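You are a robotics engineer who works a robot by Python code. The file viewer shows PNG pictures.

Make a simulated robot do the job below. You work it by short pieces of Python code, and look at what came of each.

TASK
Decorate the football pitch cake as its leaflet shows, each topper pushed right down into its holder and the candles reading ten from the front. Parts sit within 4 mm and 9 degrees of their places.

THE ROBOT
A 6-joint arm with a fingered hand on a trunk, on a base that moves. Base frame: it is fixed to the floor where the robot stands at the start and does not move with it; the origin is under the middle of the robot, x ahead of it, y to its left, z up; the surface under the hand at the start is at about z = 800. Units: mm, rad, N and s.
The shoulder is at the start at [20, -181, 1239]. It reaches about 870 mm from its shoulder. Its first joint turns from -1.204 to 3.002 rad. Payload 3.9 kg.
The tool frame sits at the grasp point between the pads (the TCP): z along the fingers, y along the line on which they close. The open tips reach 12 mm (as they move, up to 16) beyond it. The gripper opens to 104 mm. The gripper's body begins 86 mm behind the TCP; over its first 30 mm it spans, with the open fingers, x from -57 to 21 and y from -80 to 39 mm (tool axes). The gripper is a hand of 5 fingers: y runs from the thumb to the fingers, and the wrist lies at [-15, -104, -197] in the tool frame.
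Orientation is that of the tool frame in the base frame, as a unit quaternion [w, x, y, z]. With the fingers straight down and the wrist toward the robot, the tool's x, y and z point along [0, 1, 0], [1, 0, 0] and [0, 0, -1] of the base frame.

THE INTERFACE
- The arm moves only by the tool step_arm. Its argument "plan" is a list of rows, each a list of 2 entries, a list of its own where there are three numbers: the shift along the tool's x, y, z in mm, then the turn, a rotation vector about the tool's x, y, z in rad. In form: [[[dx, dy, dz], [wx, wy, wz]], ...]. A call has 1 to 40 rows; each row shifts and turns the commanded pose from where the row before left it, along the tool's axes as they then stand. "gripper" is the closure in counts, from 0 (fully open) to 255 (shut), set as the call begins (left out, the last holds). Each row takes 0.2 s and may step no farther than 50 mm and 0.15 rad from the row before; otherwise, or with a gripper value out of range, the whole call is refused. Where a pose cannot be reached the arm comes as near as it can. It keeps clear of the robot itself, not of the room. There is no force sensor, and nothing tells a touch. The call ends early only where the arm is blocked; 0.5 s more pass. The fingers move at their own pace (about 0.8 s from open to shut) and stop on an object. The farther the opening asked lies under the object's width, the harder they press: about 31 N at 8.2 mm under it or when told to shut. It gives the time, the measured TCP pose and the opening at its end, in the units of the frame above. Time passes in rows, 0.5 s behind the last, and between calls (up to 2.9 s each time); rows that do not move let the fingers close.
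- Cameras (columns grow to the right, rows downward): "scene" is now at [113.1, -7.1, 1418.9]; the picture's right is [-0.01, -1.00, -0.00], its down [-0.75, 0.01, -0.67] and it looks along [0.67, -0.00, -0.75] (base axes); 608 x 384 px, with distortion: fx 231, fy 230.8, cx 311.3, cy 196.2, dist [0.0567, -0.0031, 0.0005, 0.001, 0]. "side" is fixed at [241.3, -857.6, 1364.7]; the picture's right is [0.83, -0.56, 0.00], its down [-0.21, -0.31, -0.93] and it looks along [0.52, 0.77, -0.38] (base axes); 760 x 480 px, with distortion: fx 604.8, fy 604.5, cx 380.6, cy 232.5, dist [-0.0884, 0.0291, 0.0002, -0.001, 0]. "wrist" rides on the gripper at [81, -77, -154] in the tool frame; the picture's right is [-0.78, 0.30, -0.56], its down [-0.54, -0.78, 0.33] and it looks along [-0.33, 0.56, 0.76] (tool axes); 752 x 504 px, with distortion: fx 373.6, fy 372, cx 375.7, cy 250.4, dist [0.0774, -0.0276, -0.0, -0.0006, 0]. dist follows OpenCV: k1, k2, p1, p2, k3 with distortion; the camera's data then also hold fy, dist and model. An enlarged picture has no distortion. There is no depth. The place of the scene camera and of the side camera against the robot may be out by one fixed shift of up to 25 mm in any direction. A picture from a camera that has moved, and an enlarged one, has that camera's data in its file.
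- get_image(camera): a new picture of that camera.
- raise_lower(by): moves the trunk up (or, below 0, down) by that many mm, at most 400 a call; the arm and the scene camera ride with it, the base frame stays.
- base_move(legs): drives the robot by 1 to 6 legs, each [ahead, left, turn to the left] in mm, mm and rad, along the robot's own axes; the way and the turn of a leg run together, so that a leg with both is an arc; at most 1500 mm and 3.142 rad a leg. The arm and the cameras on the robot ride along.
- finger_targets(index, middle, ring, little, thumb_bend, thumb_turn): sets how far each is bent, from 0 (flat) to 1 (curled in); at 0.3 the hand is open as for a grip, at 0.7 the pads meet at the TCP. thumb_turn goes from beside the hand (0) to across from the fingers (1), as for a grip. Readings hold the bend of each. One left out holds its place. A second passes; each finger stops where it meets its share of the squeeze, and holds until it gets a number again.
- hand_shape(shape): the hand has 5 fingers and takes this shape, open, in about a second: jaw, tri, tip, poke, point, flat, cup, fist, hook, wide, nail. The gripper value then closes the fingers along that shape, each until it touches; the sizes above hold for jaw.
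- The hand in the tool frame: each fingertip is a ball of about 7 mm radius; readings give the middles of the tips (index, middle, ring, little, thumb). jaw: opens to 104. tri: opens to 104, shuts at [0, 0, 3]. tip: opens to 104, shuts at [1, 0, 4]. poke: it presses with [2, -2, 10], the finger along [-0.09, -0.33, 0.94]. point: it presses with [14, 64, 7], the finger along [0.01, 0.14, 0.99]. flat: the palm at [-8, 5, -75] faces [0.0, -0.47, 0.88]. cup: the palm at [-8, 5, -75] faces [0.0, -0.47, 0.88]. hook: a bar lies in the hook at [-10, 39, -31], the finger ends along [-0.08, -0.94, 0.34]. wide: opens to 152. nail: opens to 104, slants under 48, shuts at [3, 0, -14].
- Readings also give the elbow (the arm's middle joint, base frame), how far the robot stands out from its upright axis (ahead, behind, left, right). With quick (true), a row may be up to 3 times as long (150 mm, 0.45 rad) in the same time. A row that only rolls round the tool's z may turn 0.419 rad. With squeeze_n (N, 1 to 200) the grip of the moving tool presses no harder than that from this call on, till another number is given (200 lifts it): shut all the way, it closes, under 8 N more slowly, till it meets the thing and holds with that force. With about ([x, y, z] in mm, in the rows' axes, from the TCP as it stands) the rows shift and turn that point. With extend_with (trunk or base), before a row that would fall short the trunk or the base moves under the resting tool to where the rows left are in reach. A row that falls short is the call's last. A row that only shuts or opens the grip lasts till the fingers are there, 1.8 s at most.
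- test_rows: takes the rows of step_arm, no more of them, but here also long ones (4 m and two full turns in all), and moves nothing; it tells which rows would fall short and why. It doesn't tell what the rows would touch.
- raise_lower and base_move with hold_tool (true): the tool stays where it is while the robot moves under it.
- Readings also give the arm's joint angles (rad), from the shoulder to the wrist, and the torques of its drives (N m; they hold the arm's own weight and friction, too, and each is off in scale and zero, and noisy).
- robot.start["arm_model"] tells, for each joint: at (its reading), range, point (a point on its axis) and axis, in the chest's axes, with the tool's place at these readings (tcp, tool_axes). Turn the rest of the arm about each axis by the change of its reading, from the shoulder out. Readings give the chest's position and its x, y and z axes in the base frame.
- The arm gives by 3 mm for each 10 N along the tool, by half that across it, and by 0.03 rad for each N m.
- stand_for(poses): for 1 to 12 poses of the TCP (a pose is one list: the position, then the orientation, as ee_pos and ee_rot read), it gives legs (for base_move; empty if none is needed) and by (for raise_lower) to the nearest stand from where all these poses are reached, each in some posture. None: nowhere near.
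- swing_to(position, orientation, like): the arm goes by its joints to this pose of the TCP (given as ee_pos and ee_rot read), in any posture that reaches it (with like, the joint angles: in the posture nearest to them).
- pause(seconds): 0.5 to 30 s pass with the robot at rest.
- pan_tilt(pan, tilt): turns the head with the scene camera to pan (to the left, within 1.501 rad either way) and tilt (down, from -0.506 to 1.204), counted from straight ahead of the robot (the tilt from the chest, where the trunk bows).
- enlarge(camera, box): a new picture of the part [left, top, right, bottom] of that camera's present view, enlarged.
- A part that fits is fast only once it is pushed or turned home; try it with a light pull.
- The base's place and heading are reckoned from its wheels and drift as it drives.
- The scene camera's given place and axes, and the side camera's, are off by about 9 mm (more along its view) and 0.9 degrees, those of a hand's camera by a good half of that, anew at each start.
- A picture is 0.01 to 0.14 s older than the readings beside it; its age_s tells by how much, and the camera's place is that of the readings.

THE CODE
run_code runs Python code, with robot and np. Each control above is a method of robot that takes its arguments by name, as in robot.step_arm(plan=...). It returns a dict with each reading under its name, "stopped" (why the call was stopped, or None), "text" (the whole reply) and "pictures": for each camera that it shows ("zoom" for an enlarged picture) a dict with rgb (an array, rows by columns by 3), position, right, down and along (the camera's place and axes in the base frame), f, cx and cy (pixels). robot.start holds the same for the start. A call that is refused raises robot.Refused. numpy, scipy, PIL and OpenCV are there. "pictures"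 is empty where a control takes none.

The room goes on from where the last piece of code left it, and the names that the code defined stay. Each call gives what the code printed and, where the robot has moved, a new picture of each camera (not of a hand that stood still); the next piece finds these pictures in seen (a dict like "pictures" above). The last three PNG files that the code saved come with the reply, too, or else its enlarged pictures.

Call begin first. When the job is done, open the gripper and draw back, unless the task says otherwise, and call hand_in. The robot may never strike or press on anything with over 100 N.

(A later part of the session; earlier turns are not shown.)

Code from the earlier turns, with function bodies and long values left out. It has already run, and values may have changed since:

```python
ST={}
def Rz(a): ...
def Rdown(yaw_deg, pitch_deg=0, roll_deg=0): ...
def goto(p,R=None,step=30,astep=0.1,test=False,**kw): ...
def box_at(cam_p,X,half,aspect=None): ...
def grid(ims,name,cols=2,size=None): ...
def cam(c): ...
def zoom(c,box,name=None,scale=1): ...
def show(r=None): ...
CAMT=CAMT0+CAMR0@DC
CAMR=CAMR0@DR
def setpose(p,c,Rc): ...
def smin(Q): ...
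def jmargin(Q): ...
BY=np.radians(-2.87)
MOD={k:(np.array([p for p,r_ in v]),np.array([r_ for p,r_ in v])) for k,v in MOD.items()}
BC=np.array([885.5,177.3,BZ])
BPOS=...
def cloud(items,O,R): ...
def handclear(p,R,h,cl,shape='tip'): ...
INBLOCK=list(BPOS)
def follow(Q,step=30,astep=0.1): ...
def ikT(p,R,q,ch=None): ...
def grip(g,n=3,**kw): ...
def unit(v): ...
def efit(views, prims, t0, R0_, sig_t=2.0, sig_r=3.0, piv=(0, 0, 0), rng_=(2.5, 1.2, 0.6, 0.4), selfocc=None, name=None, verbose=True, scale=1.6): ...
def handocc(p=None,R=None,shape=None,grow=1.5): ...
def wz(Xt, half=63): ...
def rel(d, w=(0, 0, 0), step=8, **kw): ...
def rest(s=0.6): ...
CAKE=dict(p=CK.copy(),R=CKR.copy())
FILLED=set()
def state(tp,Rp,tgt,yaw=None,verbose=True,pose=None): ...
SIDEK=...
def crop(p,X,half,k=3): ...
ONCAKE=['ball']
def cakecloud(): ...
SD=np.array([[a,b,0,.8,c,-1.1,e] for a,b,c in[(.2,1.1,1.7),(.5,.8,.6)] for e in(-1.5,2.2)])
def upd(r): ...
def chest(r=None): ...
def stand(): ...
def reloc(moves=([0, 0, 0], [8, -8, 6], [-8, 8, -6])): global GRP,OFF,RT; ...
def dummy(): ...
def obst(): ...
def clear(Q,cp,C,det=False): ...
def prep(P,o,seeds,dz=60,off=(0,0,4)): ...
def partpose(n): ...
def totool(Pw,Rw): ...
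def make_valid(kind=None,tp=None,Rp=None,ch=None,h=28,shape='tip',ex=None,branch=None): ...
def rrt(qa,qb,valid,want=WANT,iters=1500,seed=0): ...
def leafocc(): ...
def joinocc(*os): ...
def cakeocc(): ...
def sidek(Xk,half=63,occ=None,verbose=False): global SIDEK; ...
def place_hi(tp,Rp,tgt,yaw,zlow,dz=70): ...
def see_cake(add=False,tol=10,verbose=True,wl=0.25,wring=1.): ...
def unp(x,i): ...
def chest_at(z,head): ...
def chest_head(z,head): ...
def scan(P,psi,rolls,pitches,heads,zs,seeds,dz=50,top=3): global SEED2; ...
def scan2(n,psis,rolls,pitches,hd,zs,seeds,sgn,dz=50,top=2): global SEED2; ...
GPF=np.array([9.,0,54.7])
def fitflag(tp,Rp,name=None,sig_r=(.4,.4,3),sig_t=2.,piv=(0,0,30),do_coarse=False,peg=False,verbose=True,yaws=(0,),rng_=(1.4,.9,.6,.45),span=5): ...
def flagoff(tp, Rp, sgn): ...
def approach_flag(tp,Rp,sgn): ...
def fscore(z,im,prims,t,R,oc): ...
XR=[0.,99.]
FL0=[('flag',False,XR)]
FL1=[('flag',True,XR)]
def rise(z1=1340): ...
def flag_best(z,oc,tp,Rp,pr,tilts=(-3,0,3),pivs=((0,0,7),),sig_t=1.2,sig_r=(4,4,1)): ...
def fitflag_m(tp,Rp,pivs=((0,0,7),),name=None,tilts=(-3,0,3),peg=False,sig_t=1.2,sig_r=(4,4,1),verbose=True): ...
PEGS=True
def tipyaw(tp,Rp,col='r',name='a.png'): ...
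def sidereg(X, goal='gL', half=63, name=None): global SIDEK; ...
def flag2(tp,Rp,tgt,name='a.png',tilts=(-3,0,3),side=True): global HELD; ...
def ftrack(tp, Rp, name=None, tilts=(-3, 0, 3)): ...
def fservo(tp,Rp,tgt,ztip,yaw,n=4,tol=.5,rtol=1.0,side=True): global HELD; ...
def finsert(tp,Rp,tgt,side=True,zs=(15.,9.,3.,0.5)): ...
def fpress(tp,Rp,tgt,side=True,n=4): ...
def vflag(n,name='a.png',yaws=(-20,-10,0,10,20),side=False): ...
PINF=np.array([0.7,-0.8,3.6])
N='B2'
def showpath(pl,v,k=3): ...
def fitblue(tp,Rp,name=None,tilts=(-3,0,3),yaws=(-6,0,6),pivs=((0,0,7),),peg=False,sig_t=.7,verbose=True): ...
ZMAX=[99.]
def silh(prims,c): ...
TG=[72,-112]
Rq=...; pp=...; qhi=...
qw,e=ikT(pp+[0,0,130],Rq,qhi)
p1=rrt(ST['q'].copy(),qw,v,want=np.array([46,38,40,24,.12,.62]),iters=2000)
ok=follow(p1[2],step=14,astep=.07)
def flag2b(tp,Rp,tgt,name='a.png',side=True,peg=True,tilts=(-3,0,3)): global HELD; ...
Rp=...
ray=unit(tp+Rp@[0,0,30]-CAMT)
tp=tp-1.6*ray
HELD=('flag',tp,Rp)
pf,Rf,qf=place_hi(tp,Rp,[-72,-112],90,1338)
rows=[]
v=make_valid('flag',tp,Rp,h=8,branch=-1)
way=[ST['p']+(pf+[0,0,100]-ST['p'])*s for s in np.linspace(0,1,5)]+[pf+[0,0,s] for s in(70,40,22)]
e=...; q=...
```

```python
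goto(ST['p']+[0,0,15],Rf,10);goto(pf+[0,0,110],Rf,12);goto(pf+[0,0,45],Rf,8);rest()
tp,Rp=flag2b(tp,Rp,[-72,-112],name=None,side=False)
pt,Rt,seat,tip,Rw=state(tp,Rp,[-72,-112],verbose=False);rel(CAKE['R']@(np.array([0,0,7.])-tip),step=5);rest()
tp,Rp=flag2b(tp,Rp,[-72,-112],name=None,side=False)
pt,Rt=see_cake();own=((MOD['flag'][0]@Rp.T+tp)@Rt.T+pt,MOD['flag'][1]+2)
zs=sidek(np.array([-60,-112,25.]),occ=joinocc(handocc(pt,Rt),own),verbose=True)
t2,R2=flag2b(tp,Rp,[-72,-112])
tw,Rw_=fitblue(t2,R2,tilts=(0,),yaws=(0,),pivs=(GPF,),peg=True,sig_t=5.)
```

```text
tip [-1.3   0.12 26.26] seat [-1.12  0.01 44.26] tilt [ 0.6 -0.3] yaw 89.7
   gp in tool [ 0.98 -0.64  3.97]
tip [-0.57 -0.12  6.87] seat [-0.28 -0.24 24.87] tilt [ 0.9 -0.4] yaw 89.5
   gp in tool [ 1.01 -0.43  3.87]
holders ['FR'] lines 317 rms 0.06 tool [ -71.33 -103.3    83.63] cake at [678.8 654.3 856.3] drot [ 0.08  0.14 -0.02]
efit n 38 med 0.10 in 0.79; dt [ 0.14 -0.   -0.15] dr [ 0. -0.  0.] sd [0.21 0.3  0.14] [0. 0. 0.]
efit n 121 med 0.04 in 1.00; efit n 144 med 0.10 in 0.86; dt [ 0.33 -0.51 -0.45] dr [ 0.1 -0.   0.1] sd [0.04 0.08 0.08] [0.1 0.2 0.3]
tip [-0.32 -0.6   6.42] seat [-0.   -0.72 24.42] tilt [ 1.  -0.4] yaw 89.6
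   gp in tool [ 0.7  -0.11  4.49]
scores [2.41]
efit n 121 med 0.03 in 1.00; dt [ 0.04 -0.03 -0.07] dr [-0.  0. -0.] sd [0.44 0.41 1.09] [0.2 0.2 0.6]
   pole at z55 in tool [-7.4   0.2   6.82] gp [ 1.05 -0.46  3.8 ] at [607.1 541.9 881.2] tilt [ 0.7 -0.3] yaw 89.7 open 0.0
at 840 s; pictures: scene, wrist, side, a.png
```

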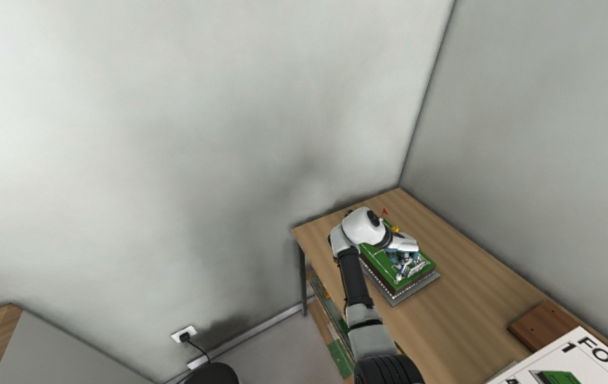

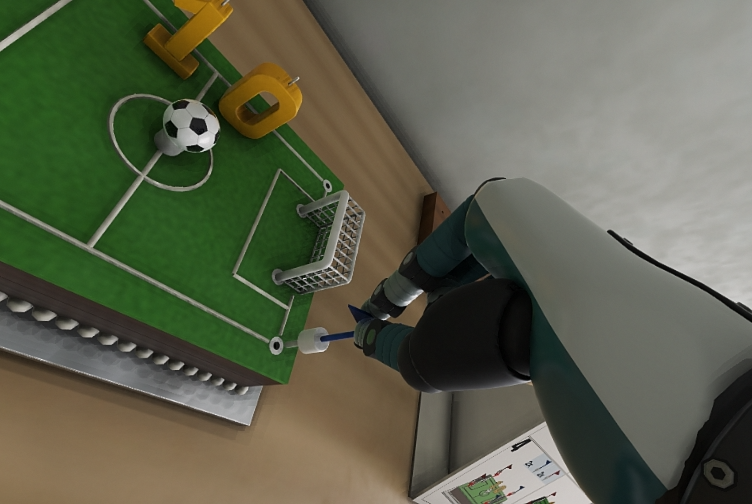

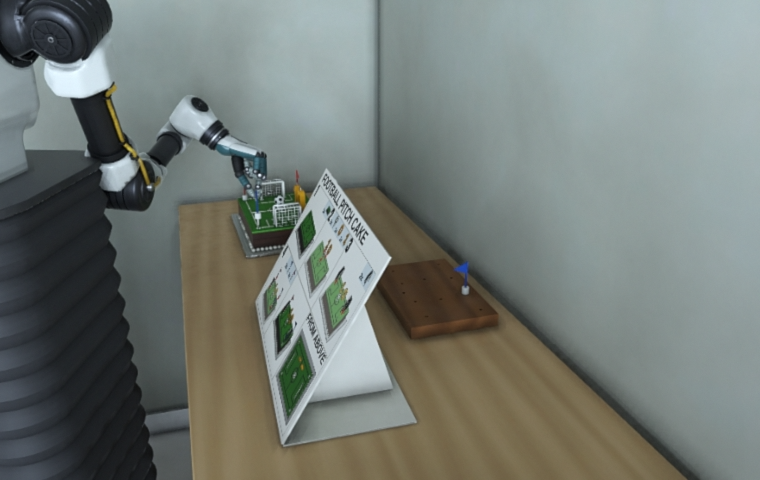

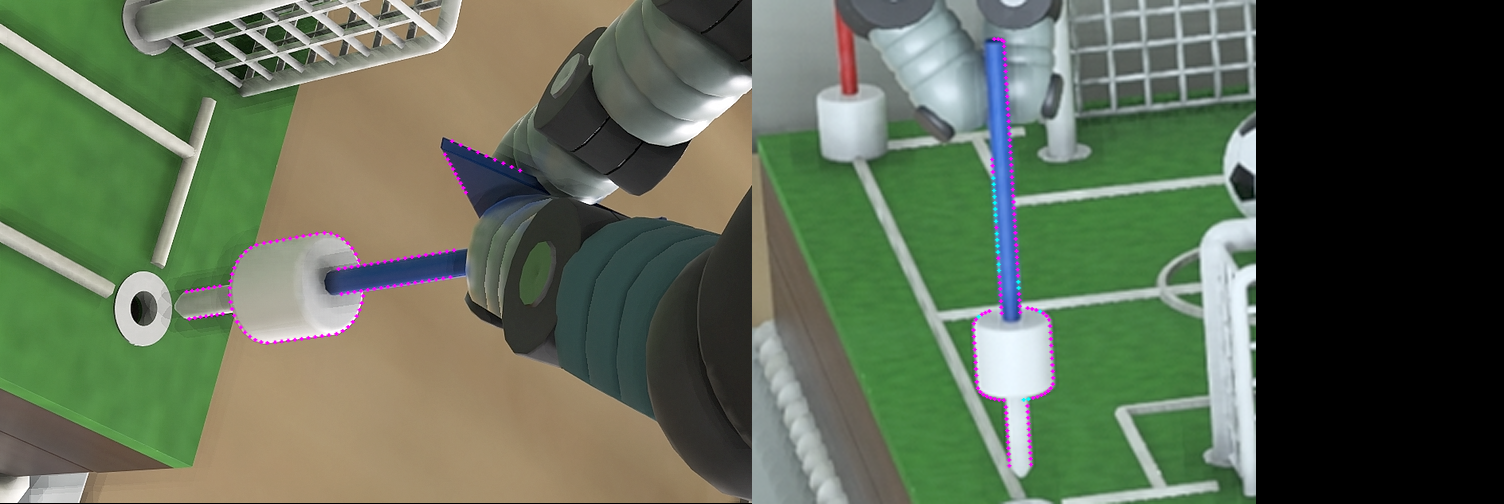

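```python
TG=[-72,-112];tp,Rp=t2,R2;HELD=('flag',tp,Rp)
flag2_red=flag2
def flag2(tp,Rp,tgt,name='a.png',side=True,tilts=(-3,0,3)):
    seat=state(tp,Rp,tgt,verbose=False)[2]
    global PEGS
    PEGS=seat[2]>17
    return flag2b(tp,Rp,tgt,name=name,side=side,peg=PEGS,tilts=tilts)
tp,Rp=fservo(tp,Rp,TG,3.,90,rtol=1.2)
FILLED.add('FR');pose=see_cake()
ok,tp,Rp=finsert(tp,Rp,TG);print(ok)
if ok: tp,Rp=fpress(tp,Rp,TG,n=3)
tp,Rp=flag2(tp,Rp,TG)
```

```text
tip [-0.32 -0.61  6.42] seat [-0.   -0.73 24.42] tilt [ 1.  -0.4] yaw 89.6
   gp in tool [ 0.7  -0.11  4.5 ]
tip [-0.02  0.47  3.12] seat [ 0.31  0.35 21.12] tilt [ 1.1 -0.4] yaw 89.5
   gp in tool [ 0.67 -0.04  4.53]
tip [ 0.87 -0.26  3.56] seat [ 0.73 -0.27 21.56] tilt [-0.4 -0. ] yaw 90.2
   gp in tool [ 0.69 -0.05  4.51]
tip [ 0.77 -0.24  2.74] seat [ 0.63 -0.25 20.74] tilt [-0.4 -0. ] yaw 90.1
   gp in tool [ 0.68 -0.04  4.55]
tip [-0.38  0.28  3.51] seat [-0.53  0.28 21.51] tilt [-0.5  0. ] yaw 90.0
   gp in tool [ 0.67 -0.03  4.58]
holders [] lines 331 rms 0.06 tool [ -73.54 -101.81   80.7 ] cake at [678.5 653.4 857.1] drot [0.03 0.08 0.11]
tip [-0.38  0.28  3.5 ] seat [-0.53  0.28 21.5 ] tilt [-0.5  0. ] yaw 90.0
   gp in tool [ 0.67 -0.03  4.57]
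      tq 12.91 7.38
tip [ 0.84 -0.41 -2.54] seat [ 0.72 -0.43 15.46] tilt [-0.4 -0.1] yaw 90.2
   gp in tool [ 0.66 -0.03  4.56]
      tq 13.22 6.66
tip [-0.63  0.33 -8.59] seat [-0.73  0.31  9.41] tilt [-0.3 -0.1] yaw 90.2
   gp in tool [ 0.68 -0.02  4.55]
      tq 12.71 6.99
tip [  0.57   0.42 -15.27] seat [0.63 0.42 2.73] tilt [ 0.2 -0. ] yaw 90.4
   gp in tool [ 0.66 -0.    4.51]
      tq 13.15 6.85
tip [  0.17   0.41 -17.28] seat [0.12 0.41 0.72] tilt [-0.2 -0. ] yaw 90.4
   gp in tool [ 0.66 -0.    4.52]
      tq 12.9 7.07
True
tip [ -0.53  -0.38 -18.25] seat [-0.59 -0.37 -0.25] tilt [-0.2  0. ] yaw 90.3
   gp in tool [ 0.72 -0.05  4.44]
      tool z 58.83 tq 13.0 7.13
tip [ -0.29  -0.35 -18.82] seat [-0.5  -0.22 -0.82] tilt [-0.7  0.4] yaw 91.3
   gp in tool [ 0.67 -0.4   4.28]
      tool z 58.10 tq 12.29 6.16
tip [ -0.39  -1.07 -19.15] seat [-0.45 -0.88 -1.15] tilt [-0.2  0.6] yaw 91.5
   gp in tool [ 0.43 -0.26  4.42]
      tool z 57.77 tq 12.51 6.7
efit n 105 med 0.03 in 0.98; efit n 125 med 0.06 in 0.94; dt [ 0.11 -0.13 -0.07] dr [ 0.  -0.   0.2] sd [0.04 0.08 0.06] [0.1 0.2 0.3]
tip [ -0.38  -1.09 -19.11] seat [-0.43 -0.9  -1.11] tilt [-0.1  0.6] yaw 91.7
   gp in tool [ 0.4  -0.22  4.4 ]
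at 855 s; pictures: scene, wrist, side, a.png
```

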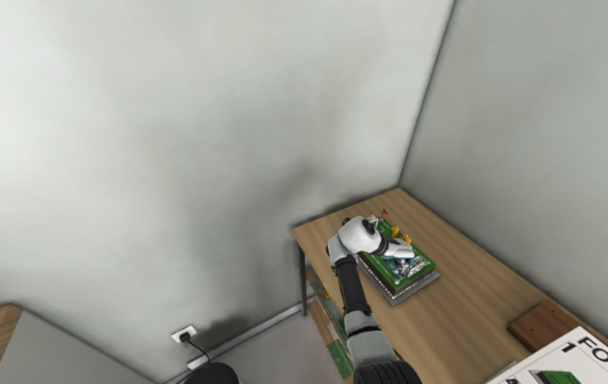

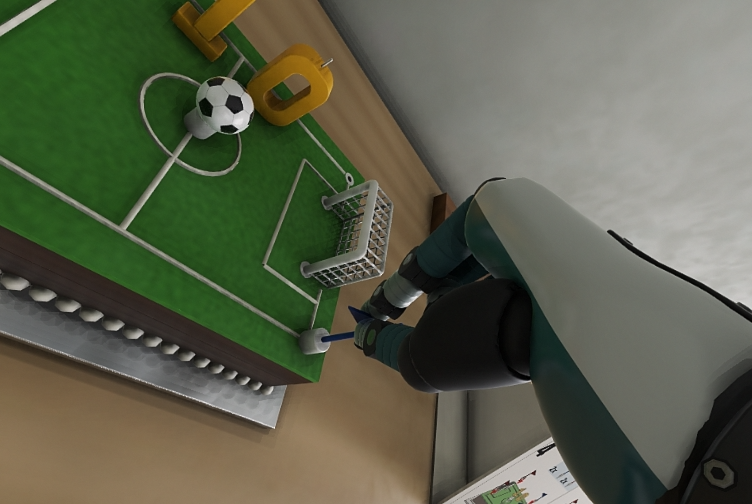

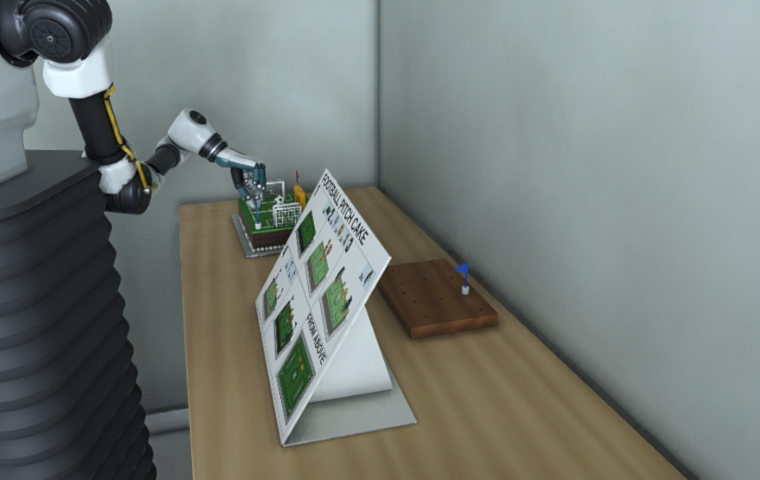

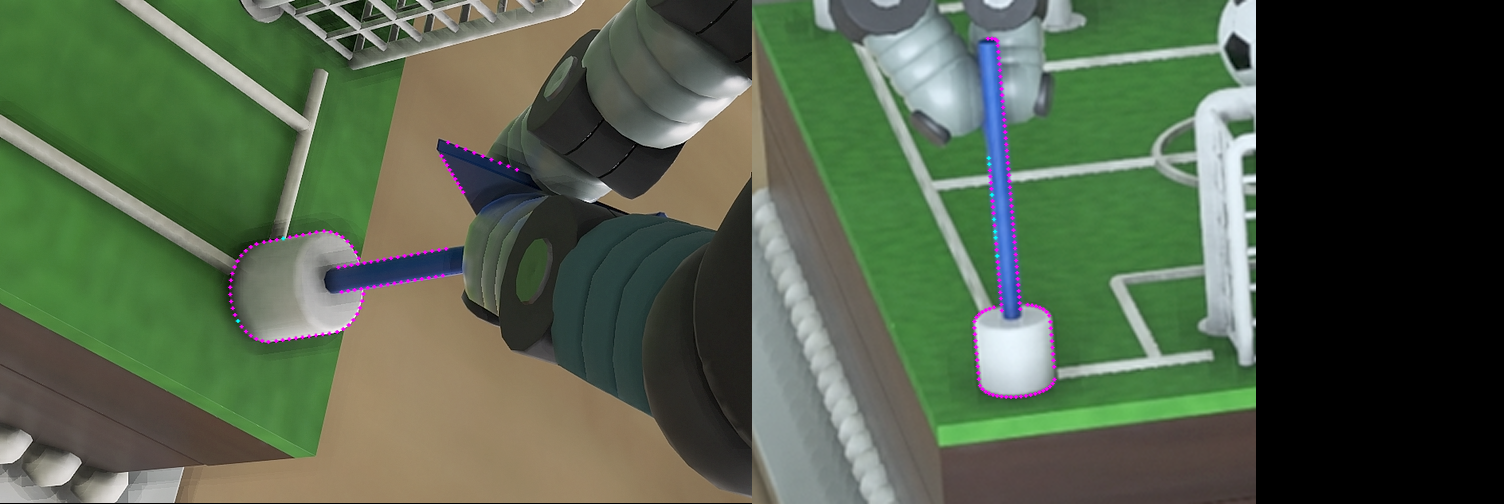

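```python
rel([0,0,1.0],step=1.);rest()
grip(240,3);grip(205,4);rest();show();HELD=None;ZMAX[0]=99.
t1,R1=vflag('FR')
rel([0,0,24],step=3);rel([0,0,60],step=12);rest();ONCAKE.append('FR');OB=obst()
t1,R1=vflag('FR')
for hd in(58,59,60,61,62,63): scan2('B1',(80,87.1),(-28,-26,-24,-22,-20,-18,-16),(0,),hd,(1340,),SD,1,dz=60,top=1)
```

```text
t 860.0 p [606.7 551.5 914. ] ypr [ -3.8   8.2 -19.2] open 19.4 q [ 0.38 -0.11  0.    1.28 -0.96 -1.67  1.09] cz 1340.0
efit n 185 med 0.02 in 0.98; dt [ 0.   -0.01  0.  ] dr [ 0. -0.  0.] sd [0.19 0.17 0.44] [0.1 0.2 0.3]
tip [ -0.98  -0.11 -18.72] seat [-0.91 -0.11 -0.72] tilt [ 0.2 -0. ] yaw 94.2
efit n 184 med 0.03 in 0.98; dt [ 0.01 -0.02 -0.09] dr [-0.  0. -0.] sd [0.13 0.14 0.66] [0.1 0.2 0.2]
tip [ -1.04  -0.09 -18.38] seat [-0.96 -0.07 -0.38] tilt [0.3 0. ] yaw 94.4
  head 58 psi 80 (1340, 0, -20) score 44 leaf 44 wall 52 smin 22 jm 0.66 [ 0.18  1.08  0.    0.69  1.75 -0.86 -1.59] det -1
  head 58 psi 87.1 (1340, 0, -26) score 45 leaf 45 wall 59 smin 25 jm 0.69 [ 0.1   1.1   0.    0.73  1.89 -0.82 -1.81] det -1
  head 59 psi 80 (1340, 0, -22) score 47 leaf 47 wall 53 smin 26 jm 0.70 [ 0.03  1.12  0.    0.79  1.85 -0.76 -1.58] det -1
  head 59 psi 87.1 (1340, 0, -26) score 48 leaf 48 wall 59 smin 25 jm 0.58 [ 0.05  1.13  0.    0.73  1.95 -0.8  -1.82] det -1
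  head 60 psi 80 (1340, 0, -20) score 51 leaf 51 wall 52 smin 23 jm 0.66 [ 0.07  1.13  0.    0.71  1.87 -0.82 -1.61] det -1
  head 60 psi 87.1 (1340, 0, -26) score 52 leaf 52 wall 59 smin 24 jm 0.45 [-0.    1.15  0.    0.73  2.02 -0.78 -1.83] det -1
  head 61 psi 80 (1340, 0, -20) score 54 leaf 54 wall 52 smin 23 jm 0.53 [ 0.02  1.15  0.    0.71  1.93 -0.8  -1.62] det -1
  head 61 psi 87.1 (1340, 0, -26) score 53 leaf 53 wall 59 smin 22 jm 0.32 [-0.05  1.17  0.    0.73  2.08 -0.77 -1.85] det -1
  head 62 psi 80 (1340, 0, -20) score 51 leaf 54 wall 52 smin 21 jm 0.40 [-0.04  1.17  0.    0.71  2.   -0.78 -1.64] det -1
  head 62 psi 87.1 (1340, 0, -24) score 52 leaf 56 wall 57 smin 21 jm 0.32 [-0.01  1.16  0.    0.65  2.07 -0.83 -1.86] det -1
  head 63 psi 80 (1340, 0, -20) score 47 leaf 54 wall 52 smin 19 jm 0.26 [-0.09  1.19  0.    0.71  2.07 -0.77 -1.66] det -1
  head 63 psi 87.1 (1340, 0, -24) score 49 leaf 56 wall 57 smin 20 jm 0.19 [-0.06  1.18  0.    0.65  2.14 -0.82 -1.88] det -1
at 864 s; pictures: scene, wrist, side, a.png
```

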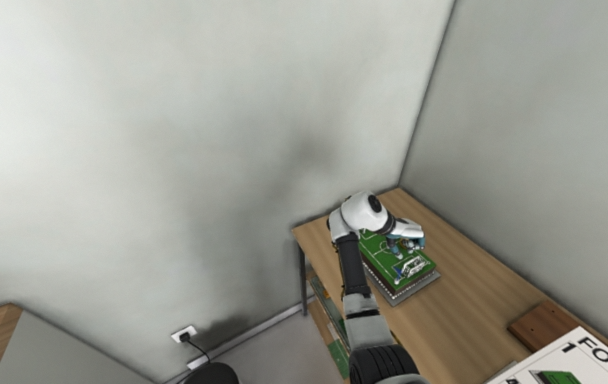

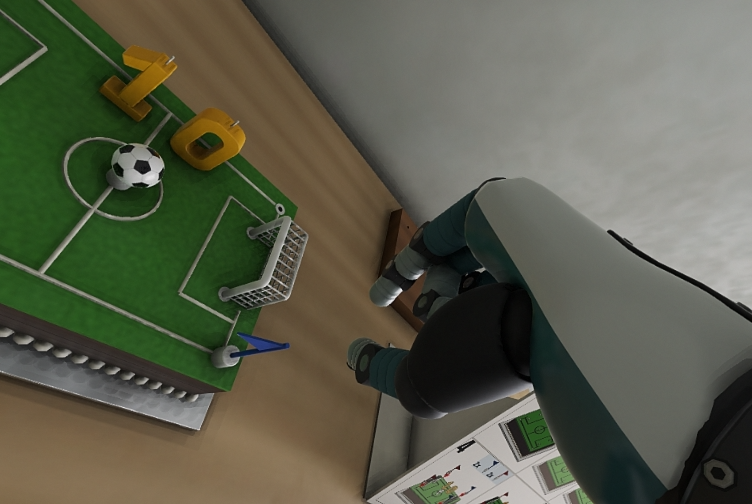

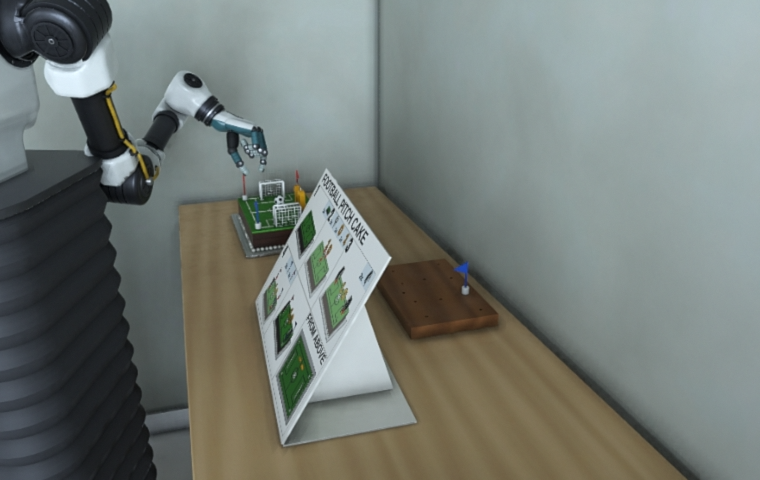

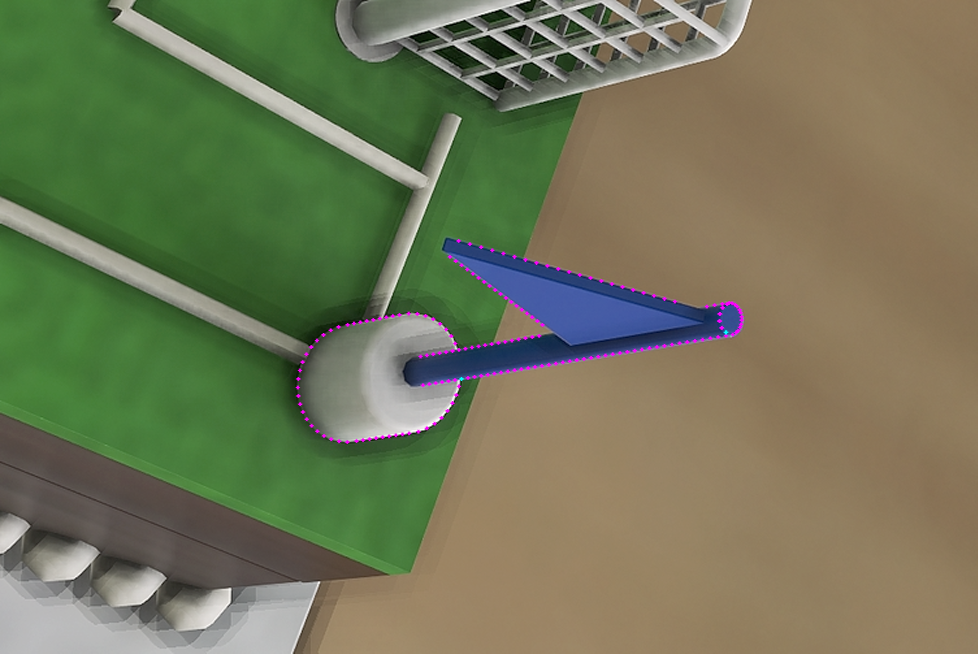

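```python
goto(ST['p']+[0,0,40],ST['R'],12);goto(np.array([690,600,1080.]),Rdown(0,0,0),15);rest()
r=upd(robot.base_move(legs=[[0,0,float(np.radians(-7.4))]],hold_tool=True));show();print(stand(),r['stopped'])
reloc();pose=see_cake();grip(184,3)
N='B1';O,Rw=partpose(N);o=(82,0,-22)
Pg=O+Rz(np.radians(o[0]+90))@GPF;pg,Rg,qg,qpre=prep(Pg,o,SD,dz=60,off=PINF)
q=qg;rows=[]
for s in np.linspace(-4,90,8):
    q,e=ikT(pg+[0,0,s],Rg,q);rows.append([s,e,*[float(a[0]) for a in clear(q[None],*chest(),True)],smin(q[None])[0],jmargin(q[None])[0]])
print(np.array(rows).round(1))
v=make_valid(h=22,branch=-1);W2=np.array([48,38,60,24,.12,.62])
p2=rrt(ST['q'].copy(),qpre,v,want=W2,iters=2500)
if p2: showpath(p2,v,3)
dummy()
```

```text
t 869.5 p [ 689.7  599.9 1081.7] ypr [-0.1 -0.  -0.3] open 19.4 q [ 0.74 -0.04  0.    1.39 -0.6  -1.74  0.84] cz 1339.6
(139, 251, np.float64(59.7), 1340) None
holders ['BR'] lines 647 rms 0.09 tool [ 11.34 -54.14 225.29] cake at [678.1 654.2 856.6] drot [ 0.16  0.19 -0.09]
holders ['BR'] lines 458 rms 0.09 tool [ 18.95 -61.46 230.41] cake at [677.  655.5 857.2] drot [-0.    0.17 -0.01]
holders ['BR'] lines 643 rms 0.09 tool [ 11.81 -54.82 225.07] cake at [677.3 654.7 856.3] drot [-0.09  0.25 -0.1 ]
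reloc yaw 0.07 shift [-1.5  1.2 -0.4]
stand (140, 250, np.float64(59.8), 1340)
holders ['BR'] lines 644 rms 0.09 tool [ 11.76 -54.81 225.06] cake at [678.9 653.5 856.3] drot [-0.1   0.23 -0.03]
(82, 0, -22) score 53 leaf 53 wall 53 smin 23 jm 0.55 [ 0.    1.15  0.    0.76  1.94 -0.78 -1.66]
[[ -4.    0.   48.8  53.4  67.3  24.7   0.7]
 [  9.4   0.   61.9  53.5  80.7  28.4   0.8]
 [ 22.9   0.   61.9  53.4  94.2  29.8   0.8]
 [ 36.3   0.   57.   53.4 107.6  29.2   0.7]
 [ 49.7   0.   53.9  53.4 121.   26.6   0.6]
 [ 63.1   0.   52.9  53.4 134.4  22.3   0.5]
 [ 76.6   0.   54.   53.4 147.9  17.1   0.3]
 [ 90.    0.   57.3  53.4 161.3  10.4   0.1]]
path n 53 min leaf/wall/hand/smin/jm/down [50.34 45.16 40.46 23.23  0.28  0.93] ends [211.8 223.2  70.  112.1   0.3   1. ] [56.1 50.4 40.5 23.4  0.5  0.9]
[ 696.  596. 1073.] [ 3. -1. -1.] [206.1 230.1  70.  111.    0.3   1. ] [ 0.73 -0.01  0.    1.4  -0.54 -1.72  0.79]
[ 718.  583. 1045.] [14. -3. -3.] [172.9 254.9  70.  107.4   0.4   1. ] [ 0.68  0.09  0.    1.4  -0.36 -1.66  0.64]
[ 739.  567. 1022.] [24. -5. -4.] [143.2 232.7  70.  103.9   0.4   1. ] [ 0.64  0.18  0.    1.4  -0.18 -1.59  0.48]
[ 759.  550. 1004.] [33. -6. -4.] [118.6 211.4  75.  100.4   0.5   1. ] [ 0.6   0.27  0.    1.4  -0.   -1.52  0.33]
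[777. 532. 990.] [43. -6. -3.] [100.8 193.   75.   96.5   0.6   1. ] [ 0.56  0.37  0.    1.4   0.18 -1.45  0.18]
[794. 514. 982.] [52. -5. -3.] [ 87.2 177.1  75.   91.9   0.6   1. ] [ 0.53  0.46  0.    1.4   0.35 -1.38  0.03]
[810. 496. 979.] [60. -3. -3.] [ 70.9 163.5  75.   86.3   0.7   1. ] [ 0.49  0.56  0.    1.4   0.53 -1.32 -0.12]
[824. 478. 980.] [67. -1. -4.] [ 54.1 151.7  75.   79.8   0.8   1. ] [ 0.45  0.65  0.    1.39  0.71 -1.25 -0.27]
[837. 461. 986.] [74.  2. -5.] [ 50.3 141.6  75.   72.9   0.8   1. ] [ 0.41  0.75  0.    1.39  0.88 -1.19 -0.41]
[849. 445. 996.] [80.  5. -7.] [ 55.1 132.1  75.   66.    0.9   1. ] [ 0.38  0.84  0.    1.38  1.06 -1.13 -0.56]
[853. 427. 997.] [84.  6. -6.] [ 60.4 128.6  75.   59.8   0.9   1. ] [ 0.34  0.91  0.    1.36  1.23 -1.1  -0.67]
[839. 401. 977.] [85.  5.  0.] [ 59.8 130.9  75.   54.3   0.9   1. ] [ 0.31  0.96  0.    1.3   1.37 -1.15 -0.73]
[884. 330. 981.] [83.  0. -6.] [63.7 94.5 75.  44.2  0.9  1. ] [ 0.23  1.08  0.    1.24  1.42 -1.08 -0.82]
[893. 284. 963.] [84.  0. -8.] [56.1 85.8 75.  38.5  1.   1. ] [ 0.1   1.17  0.    1.18  1.59 -0.99 -0.97]
[906. 238. 954.] [ 84.  -0. -11.] [56.6 74.  75.  32.9  1.1  1. ] [-0.02  1.25  0.    1.12  1.76 -0.89 -1.12]
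[923. 195. 956.] [ 84.  -1. -15.] [62.3 59.  60.6 27.1  0.9  1. ] [-0.15  1.33  0.    1.07  1.92 -0.8  -1.27]
[937. 159. 955.] [ 83.  -2. -20.] [64.5 46.9 50.3 23.4  0.8  0.9] [-0.27  1.39  0.    1.02  2.09 -0.7  -1.41]
[937. 141. 942.] [ 82.  -1. -22.] [57.9 47.9 40.9 23.5  0.6  0.9] [-0.35  1.4   0.    0.98  2.26 -0.63 -1.55]
at 874 s; pictures: scene, wrist, side, z.png
```

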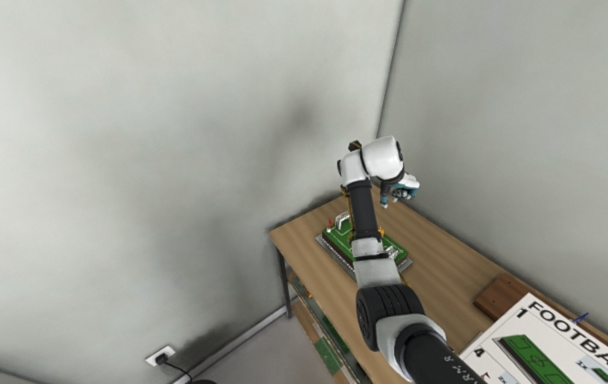

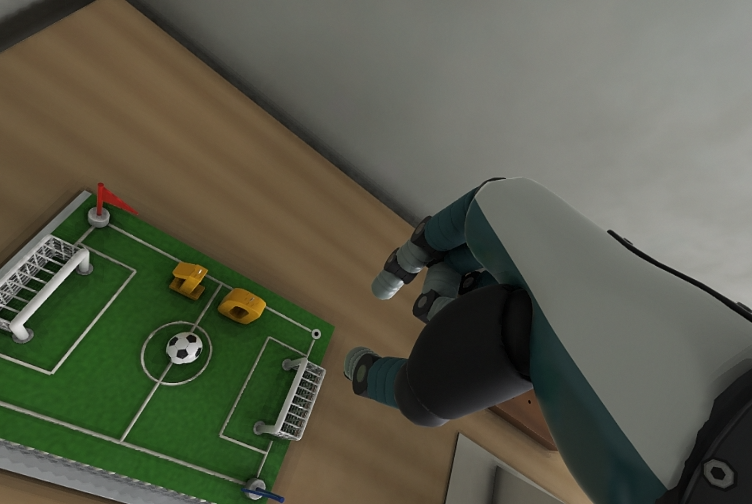

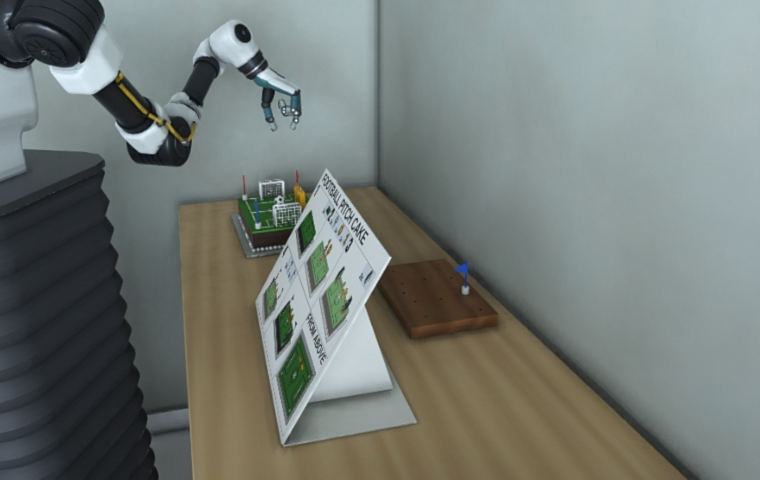

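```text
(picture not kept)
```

```python
ok=follow(p2[2],step=14,astep=.07);rest();show()
if ok:
    goto(pg+[0,0,55],Rg,8);rest();show()
    XR[:]=[0,99];ZMAX[0]=99.;tp,Rp=totool(*partpose(N));tp,Rp=fitflag(tp,Rp,name='a.png',do_coarse=True)
    z=zoom('side',[280,80,520,320]);grid([z['rgb']],'b.png',1)
```

```text
t 890.2 p [939.1 140.5 937.2] ypr [ 82.2   0.2 -21.8] open 28.8 q [-0.39  1.42  0.    1.    2.35 -0.61 -1.6 ] cz 1340.1
t 891.5 p [934.  141.7 936.2] ypr [ 81.7   0.1 -22.2] open 28.8 q [-0.47  1.46  0.    1.02  2.44 -0.56 -1.63] cz 1340.1
efit n 184 med 0.03 in 0.99; dt [-0.27  0.5   0.62] dr [-0.2  0.2 -0.5] sd [0.24 0.28 0.86] [0.1 0.2 0.2]
   pole at z55 in tool [13.67 -0.6  55.99] gp [21.98 -1.38 52.62] at [942.5 140.1 824.5] tilt [-0.2 -0.2] yaw 176.6 open 28.8
at 892 s; pictures: scene, wrist, side, a.png, b.png
```

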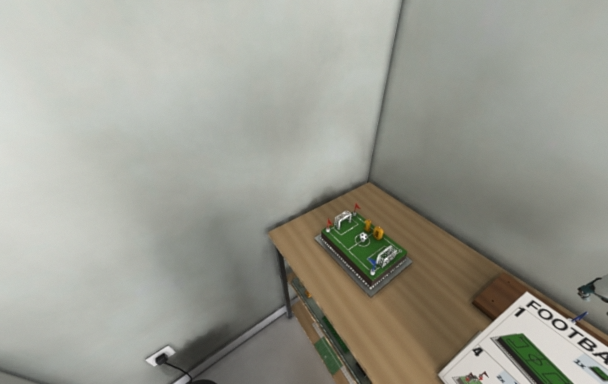

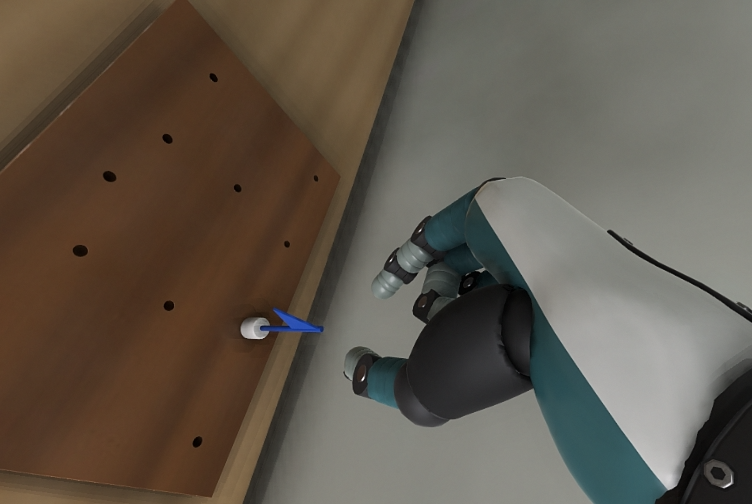

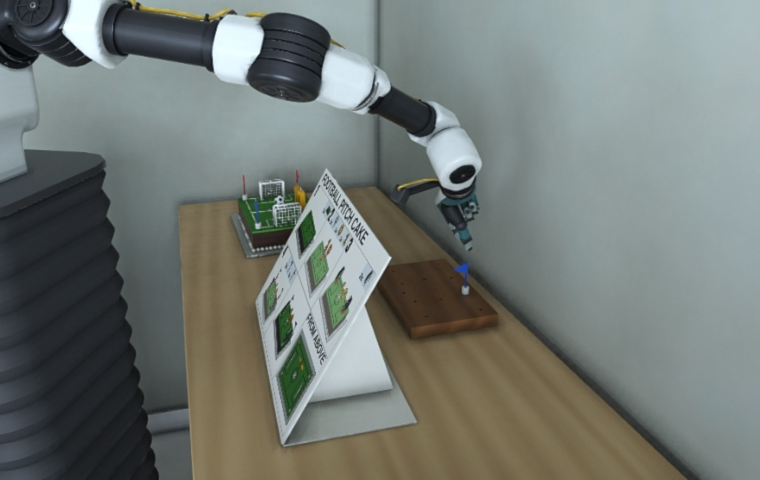

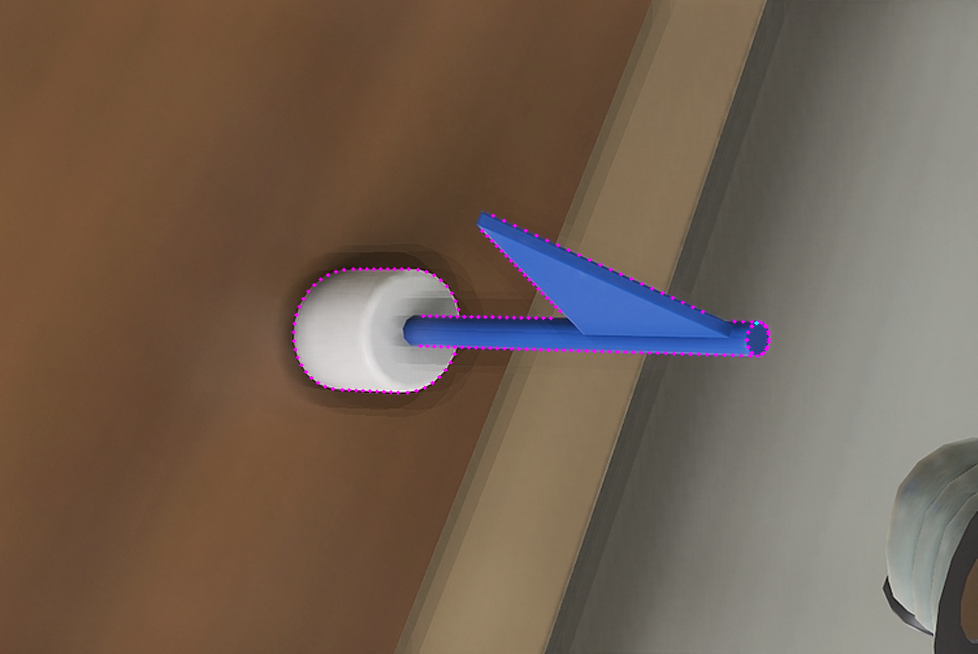

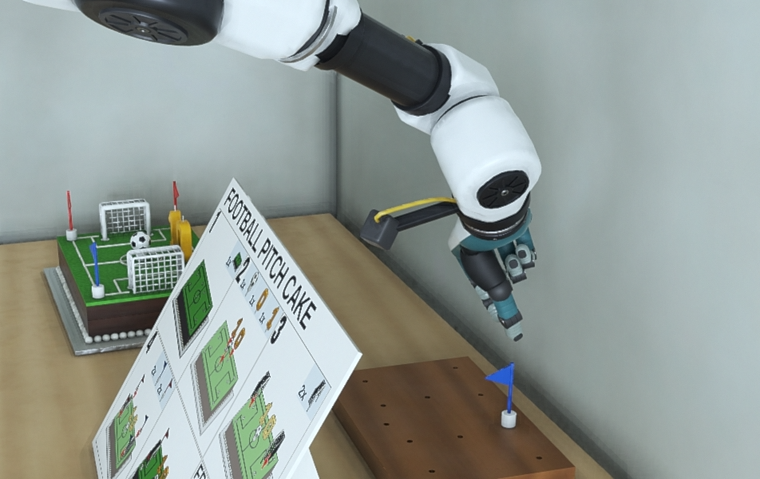

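```python
tp,Rp=approach_flag(tp,Rp,1);show()
print([float(a[0]) for a in clear(ST['q'][None],*chest(),True)])
if np.linalg.norm(flagoff(tp,Rp,1))<1.6:
    t0_,R0_=tp.copy(),Rp.copy()
    grip(255,10,squeeze_n=6);rest();show();print(np.array(ST['r']['fingertips'])[[0,4]].tolist())
    ZMAX[0]=39.;XR[:]=[17,99]
    tp,Rp=fitblue(tp,Rp,name='a.png',yaws=(-6,0,6))
z=zoom('side',[280,80,520,320]);grid([z['rgb']],'b.png',1)
```

```text
pole at z55 in tool [ 1.24  0.32 30.03] gp [ 9.56 -0.45 26.7 ] at [941.9 140.6 824.2] tilt [-0.2 -0.2] yaw 176.7 open 28.8
efit n 185 med 0.02 in 1.00; dt [-0.61 -0.5   0.83] dr [ 0.  0. -0.] sd [0.22 0.2  0.47] [0.1 0.2 0.3]
   pole at z55 in tool [-8.25 -1.28  7.77] gp [ 0.07 -2.04  4.44] at [942.8 139.3 823.9] tilt [-0.2 -0.2] yaw 176.6 open 28.8
efit n 184 med 0.02 in 1.00; dt [-0.27 -0.27 -0.52] dr [ 0.  -0.1  0. ] sd [0.22 0.19 0.46] [0.1 0.2 0.3]
   pole at z55 in tool [-7.97 -1.05  6.44] gp [ 0.35 -1.81  3.09] at [944.  139.1 823.9] tilt [-0.1 -0.1] yaw 176.7 open 28.8
off [-0.32 -0.25 -0.52]
t 898.2 p [934.4 141.5 881.6] ypr [ 81.8   0.1 -22. ] open 28.8 q [-0.13  1.19  0.    0.88  2.   -0.69 -1.58] cz 1340.1
[59.06957221365684, 58.07305380911032, 76.44307573993297]
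t 902.0 p [934.3 141.6 881.6] ypr [ 81.8   0.1 -22. ] open 0.0 q [-0.13  1.19  0.    0.88  2.   -0.69 -1.58] cz 1340.1
[[2.4, 3.8, 4.4], [0.3, -9.6, 3.3]]
scores [2.5, 2.5, 2.5, 2.5, 2.5, 2.5]
efit n 106 med 0.02 in 1.00; dt [ 0.09 -0.08 -0.21] dr [0.  0.  0.1] sd [0.22 0.22 0.54] [0.2 0.2 0.6]
   pole at z55 in tool [-8.05 -1.02  6.27] gp [ 0.22 -2.04  2.86] at [943.5 138.7 824.1] tilt [0.5 0.5] yaw 178.3 open 0.0
at 902 s; pictures: scene, wrist, side, a.png, b.png
```

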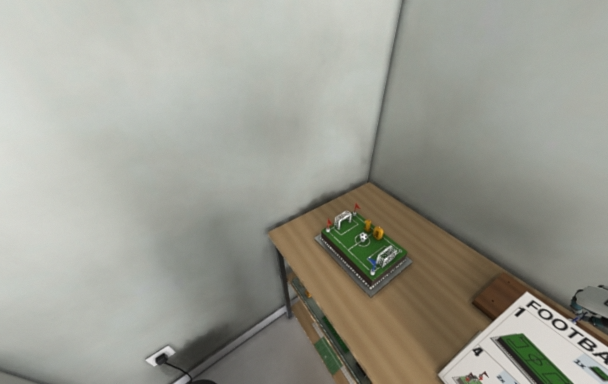

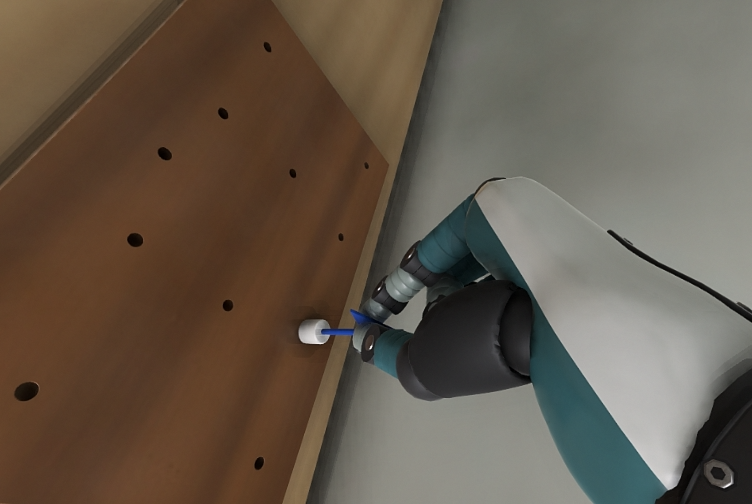

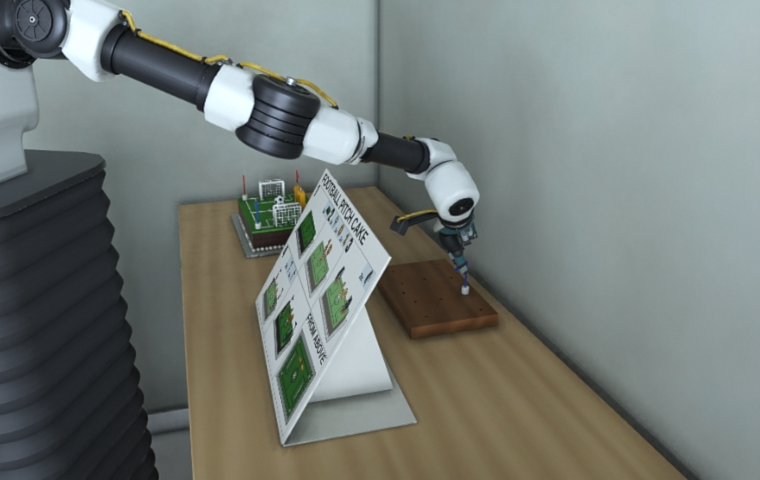

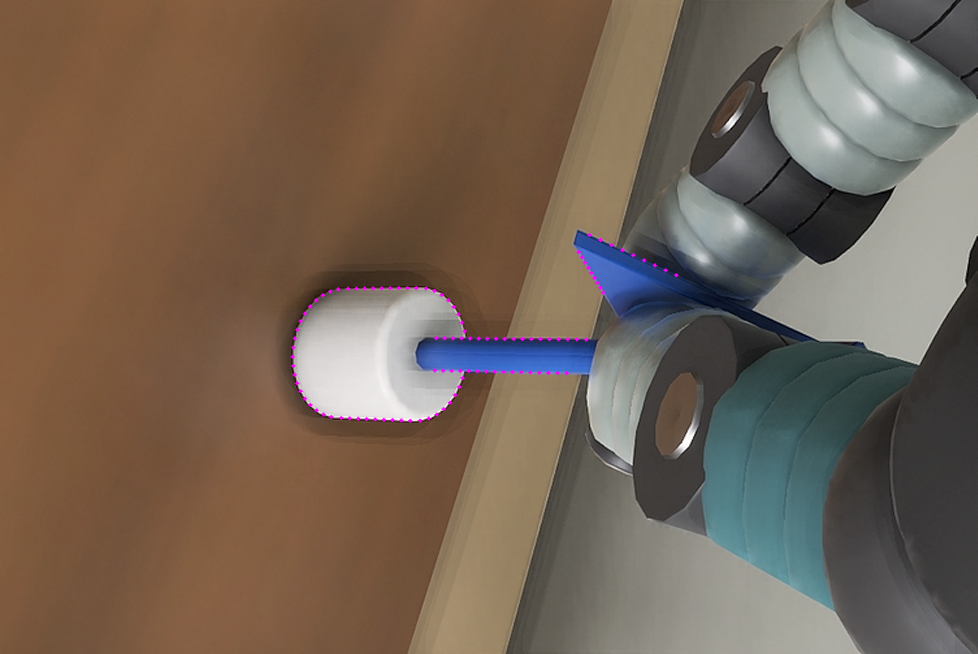

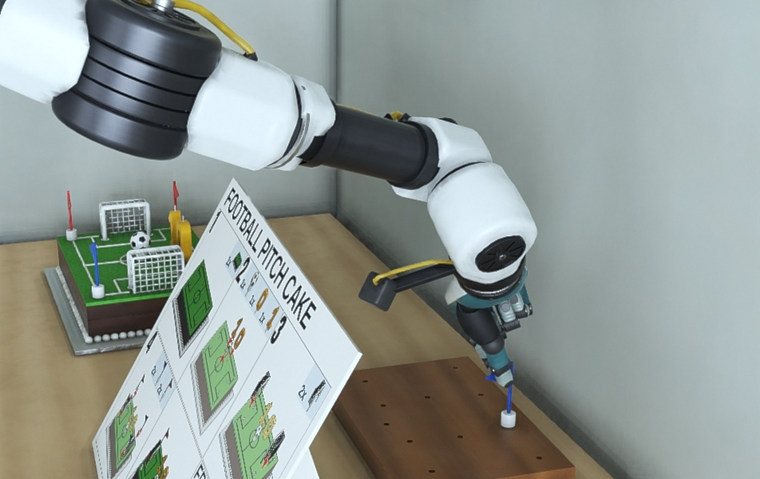

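```python
g0=tp+Rp@GPF
rel([0,0,8],step=2);rest();tp,Rp=fitblue(tp,Rp,yaws=(0,),pivs=(GPF,));print(np.array(ST['r']['fingertips'])[[0,4]].tolist())
z=zoom('side',[430,240,500,320]);grid([z['rgb']],'b.png',1)
if np.linalg.norm(tp+Rp@GPF-g0)<1.5 and (ST['p']+ST['R']@tp)[2]>829:
    rel([0,0,22],step=3);rel([0,0,20],step=6);rest();tp,Rp=fitblue(tp,Rp,yaws=(0,),pivs=(GPF,),peg=True,name='a.png');print(np.array(ST['r']['fingertips'])[[0,4]].tolist())
    INBLOCK.remove(N);HELD=('flag',tp,Rp);TG=[72,-112]
    def blockcloud(ex): 
        L=[BPOS[n] for n in INBLOCK if n!=ex]
        return cloud(L,BC,Rz(BY)) if L else (np.array([[900.,180.,700.]]),np.array([1.]))
    for zl in(1290,1338): print(zl);pp,Rq,qhi=place_hi(tp,Rp,TG,90,zl)
    print(handclear(pp,Rq,18,cakecloud()))
    v=make_valid('flag',tp,Rp,h=8,branch=-1)
    qw,e=ikT(pp+[0,0,130],Rq,qhi);print(e,qw.round(2),v(qw[None]).round(2))
    p1=rrt(ST['q'].copy(),qw,v,want=np.array([46,38,40,24,.12,.7]),iters=2000)
    if p1: showpath(p1,v,3)
```

```text
scores [2.45, 2.45, 2.45, 2.45, 2.45, 2.24]
efit n 106 med 0.02 in 0.99; dt [ 0.07 -0.06 -0.18] dr [0.  0.  0.1] sd [0.23 0.22 0.54] [0.2 0.3 0.6]
   pole at z55 in tool [-7.82 -1.23  5.88] gp [ 0.46 -2.25  2.52] at [942.2 139.3 834.6] tilt [ 0.  -0.3] yaw 178.3 open 0.0
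[[2.4, 3.8, 4.4], [0.3, -9.6, 3.3]]
scores [0.89, 0.74, 0.74, 0.7, 0.67, 0.66]
efit n 57 med 0.15 in 0.56; dt [ 0.01 -0.03 -0.02] dr [ 0.2 -0.3  0.6] sd [0.3  0.27 0.62] [0.4 0.4 0.9]
   pole at z55 in tool [-9.18 -2.38  5.6 ] gp [-0.85 -2.86  2.22] at [942.7 133.5 877.2] tilt [0.5 3.6] yaw 174.9 open 0.5
[[1.8, 3.6, 4.3], [0.2, -7.4, 2.5]]
1290
90 [ -3.   4. -22.] score 80 leaf 80 wall 209 smin 68 jm 0.34[ 0.8   0.04  0.    0.81 -0.76 -1.53  0.96]
[[1290.0, 0.0, 178.0, 209.4, 140.2, 80.0, 0.3], [1306.7, 0.0, 186.3, 209.5, 156.0, 79.0, 0.3], [1323.4, 0.0, 194.7, 209.5, 172.2, 78.0, 0.3], [1340.1, 0.0, 203.2, 209.5, 188.6, 77.0, 0.4]]
1338
90 [ -3.   4. -22.] score 80 leaf 80 wall 209 smin 49 jm 0.44[ 0.81  0.04  0.    0.58 -0.78 -1.39  1.09]
[[1338.0, 0.0, 198.4, 209.4, 148.1, 69.2, 0.4], [1338.7, 0.0, 198.8, 209.4, 148.8, 69.1, 0.4], [1339.4, 0.0, 199.1, 209.4, 149.5, 69.1, 0.4], [1340.1, 0.0, 199.5, 209.4, 150.2, 69.0, 0.4]]
15.486860321626867
0.00024341805079172577 [ 0.85  0.04  0.    0.94 -0.77 -1.67  0.82] [[188.28 211.04  75.    78.23   0.33   0.93]]
path n 57 min leaf/wall/hand/smin/jm/down [46.7  42.04 35.89 21.77  0.33  0.93] ends [50.9 55.3 35.8 21.3  0.5  0.9] [188.3 211.   75.   78.2   0.3   0.9]
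[930. 146. 938.] [ 82.  -0. -22.] [51.2 55.4 35.9 21.8  0.5  0.9] [-0.44  1.43  0.    1.04  2.35 -0.57 -1.57]
[931. 158. 940.] [ 82.  -2. -22.] [52.4 54.4 38.2 23.2  0.7  0.9] [-0.38  1.41  0.    1.08  2.18 -0.58 -1.45]
[934. 164. 943.] [ 82.  -3. -22.] [53.9 52.  40.9 24.1  0.8  0.9] [-0.35  1.4   0.    1.1   2.07 -0.58 -1.36]
[935. 174. 943.] [ 81.  -3. -21.] [55.  49.6 41.  27.2  0.9  0.9] [-0.28  1.36  0.    1.12  1.9  -0.62 -1.23]
[938. 185. 945.] [ 79.  -4. -21.] [56.7 45.6 43.5 29.9  0.9  0.9] [-0.21  1.31  0.    1.14  1.73 -0.65 -1.1 ]
[940. 198. 947.] [ 76.  -4. -20.] [57.8 42.4 44.7 33.   1.   0.9] [-0.12  1.26  0.    1.15  1.56 -0.71 -0.95]
[935. 216. 943.] [ 72.  -5. -16.] [58.2 43.2 40.7 37.   1.1  1. ] [ 0.01  1.18  0.    1.14  1.39 -0.82 -0.8 ]
[930. 239. 942.] [ 66.  -6. -12.] [59.2 44.4 40.4 40.9  1.1  1. ] [ 0.13  1.09  0.    1.12  1.22 -0.93 -0.64]
[925. 268. 947.] [60. -8. -9.] [50.  45.8 45.7 44.6  1.   1. ] [ 0.27  1.01  0.    1.11  1.05 -1.05 -0.48]
[919. 300. 958.] [54. -9. -6.] [47.  46.7 58.1 48.2  0.8  1. ] [ 0.4   0.92  0.    1.09  0.88 -1.17 -0.32]
[914. 339. 976.] [ 49. -10.  -6.] [48.3 51.1 75.  53.1  0.7  1. ] [ 0.51  0.83  0.    1.09  0.71 -1.26 -0.21]
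[ 907.  387. 1005.] [ 45. -10.  -6.] [56.3 59.4 75.  59.2  0.7  1. ] [ 0.63  0.73  0.    1.11  0.54 -1.35 -0.11]
[889. 405. 990.] [ 39. -12.  -8.] [54.8 75.1 75.  63.6  0.6  1. ] [ 0.66  0.64  0.    1.08  0.36 -1.39  0.01]
[872. 424. 981.] [ 32. -14. -11.] [66.7 91.8 75.  67.3  0.6  1. ] [ 0.68  0.55  0.    1.06  0.19 -1.43  0.13]
[854. 444. 979.] [ 25. -14. -14.] [ 89.9 110.5  75.   70.6   0.5   0.9] [ 0.71  0.46  0.    1.04  0.02 -1.47  0.25]
[834. 466. 982.] [ 18. -13. -17.] [104.7 131.7  75.   73.4   0.5   0.9] [ 0.74  0.37  0.    1.01 -0.15 -1.52  0.38]
[814. 489. 991.] [ 11. -10. -19.] [125.6 155.6  75.   75.6   0.4   0.9] [ 0.77  0.28  0.    0.99 -0.32 -1.56  0.5 ]
[ 792.  512. 1006.] [  6.  -6. -21.] [151.2 182.1  75.   77.3   0.4   0.9] [ 0.8   0.19  0.    0.97 -0.49 -1.6   0.62]
[ 769.  537. 1027.] [  0.  -0. -22.] [179.3 210.4  72.   78.1   0.4   0.9] [ 0.83  0.1   0.    0.95 -0.66 -1.64  0.74]
at 908 s; pictures: scene, wrist, side, b.png, a.png
```

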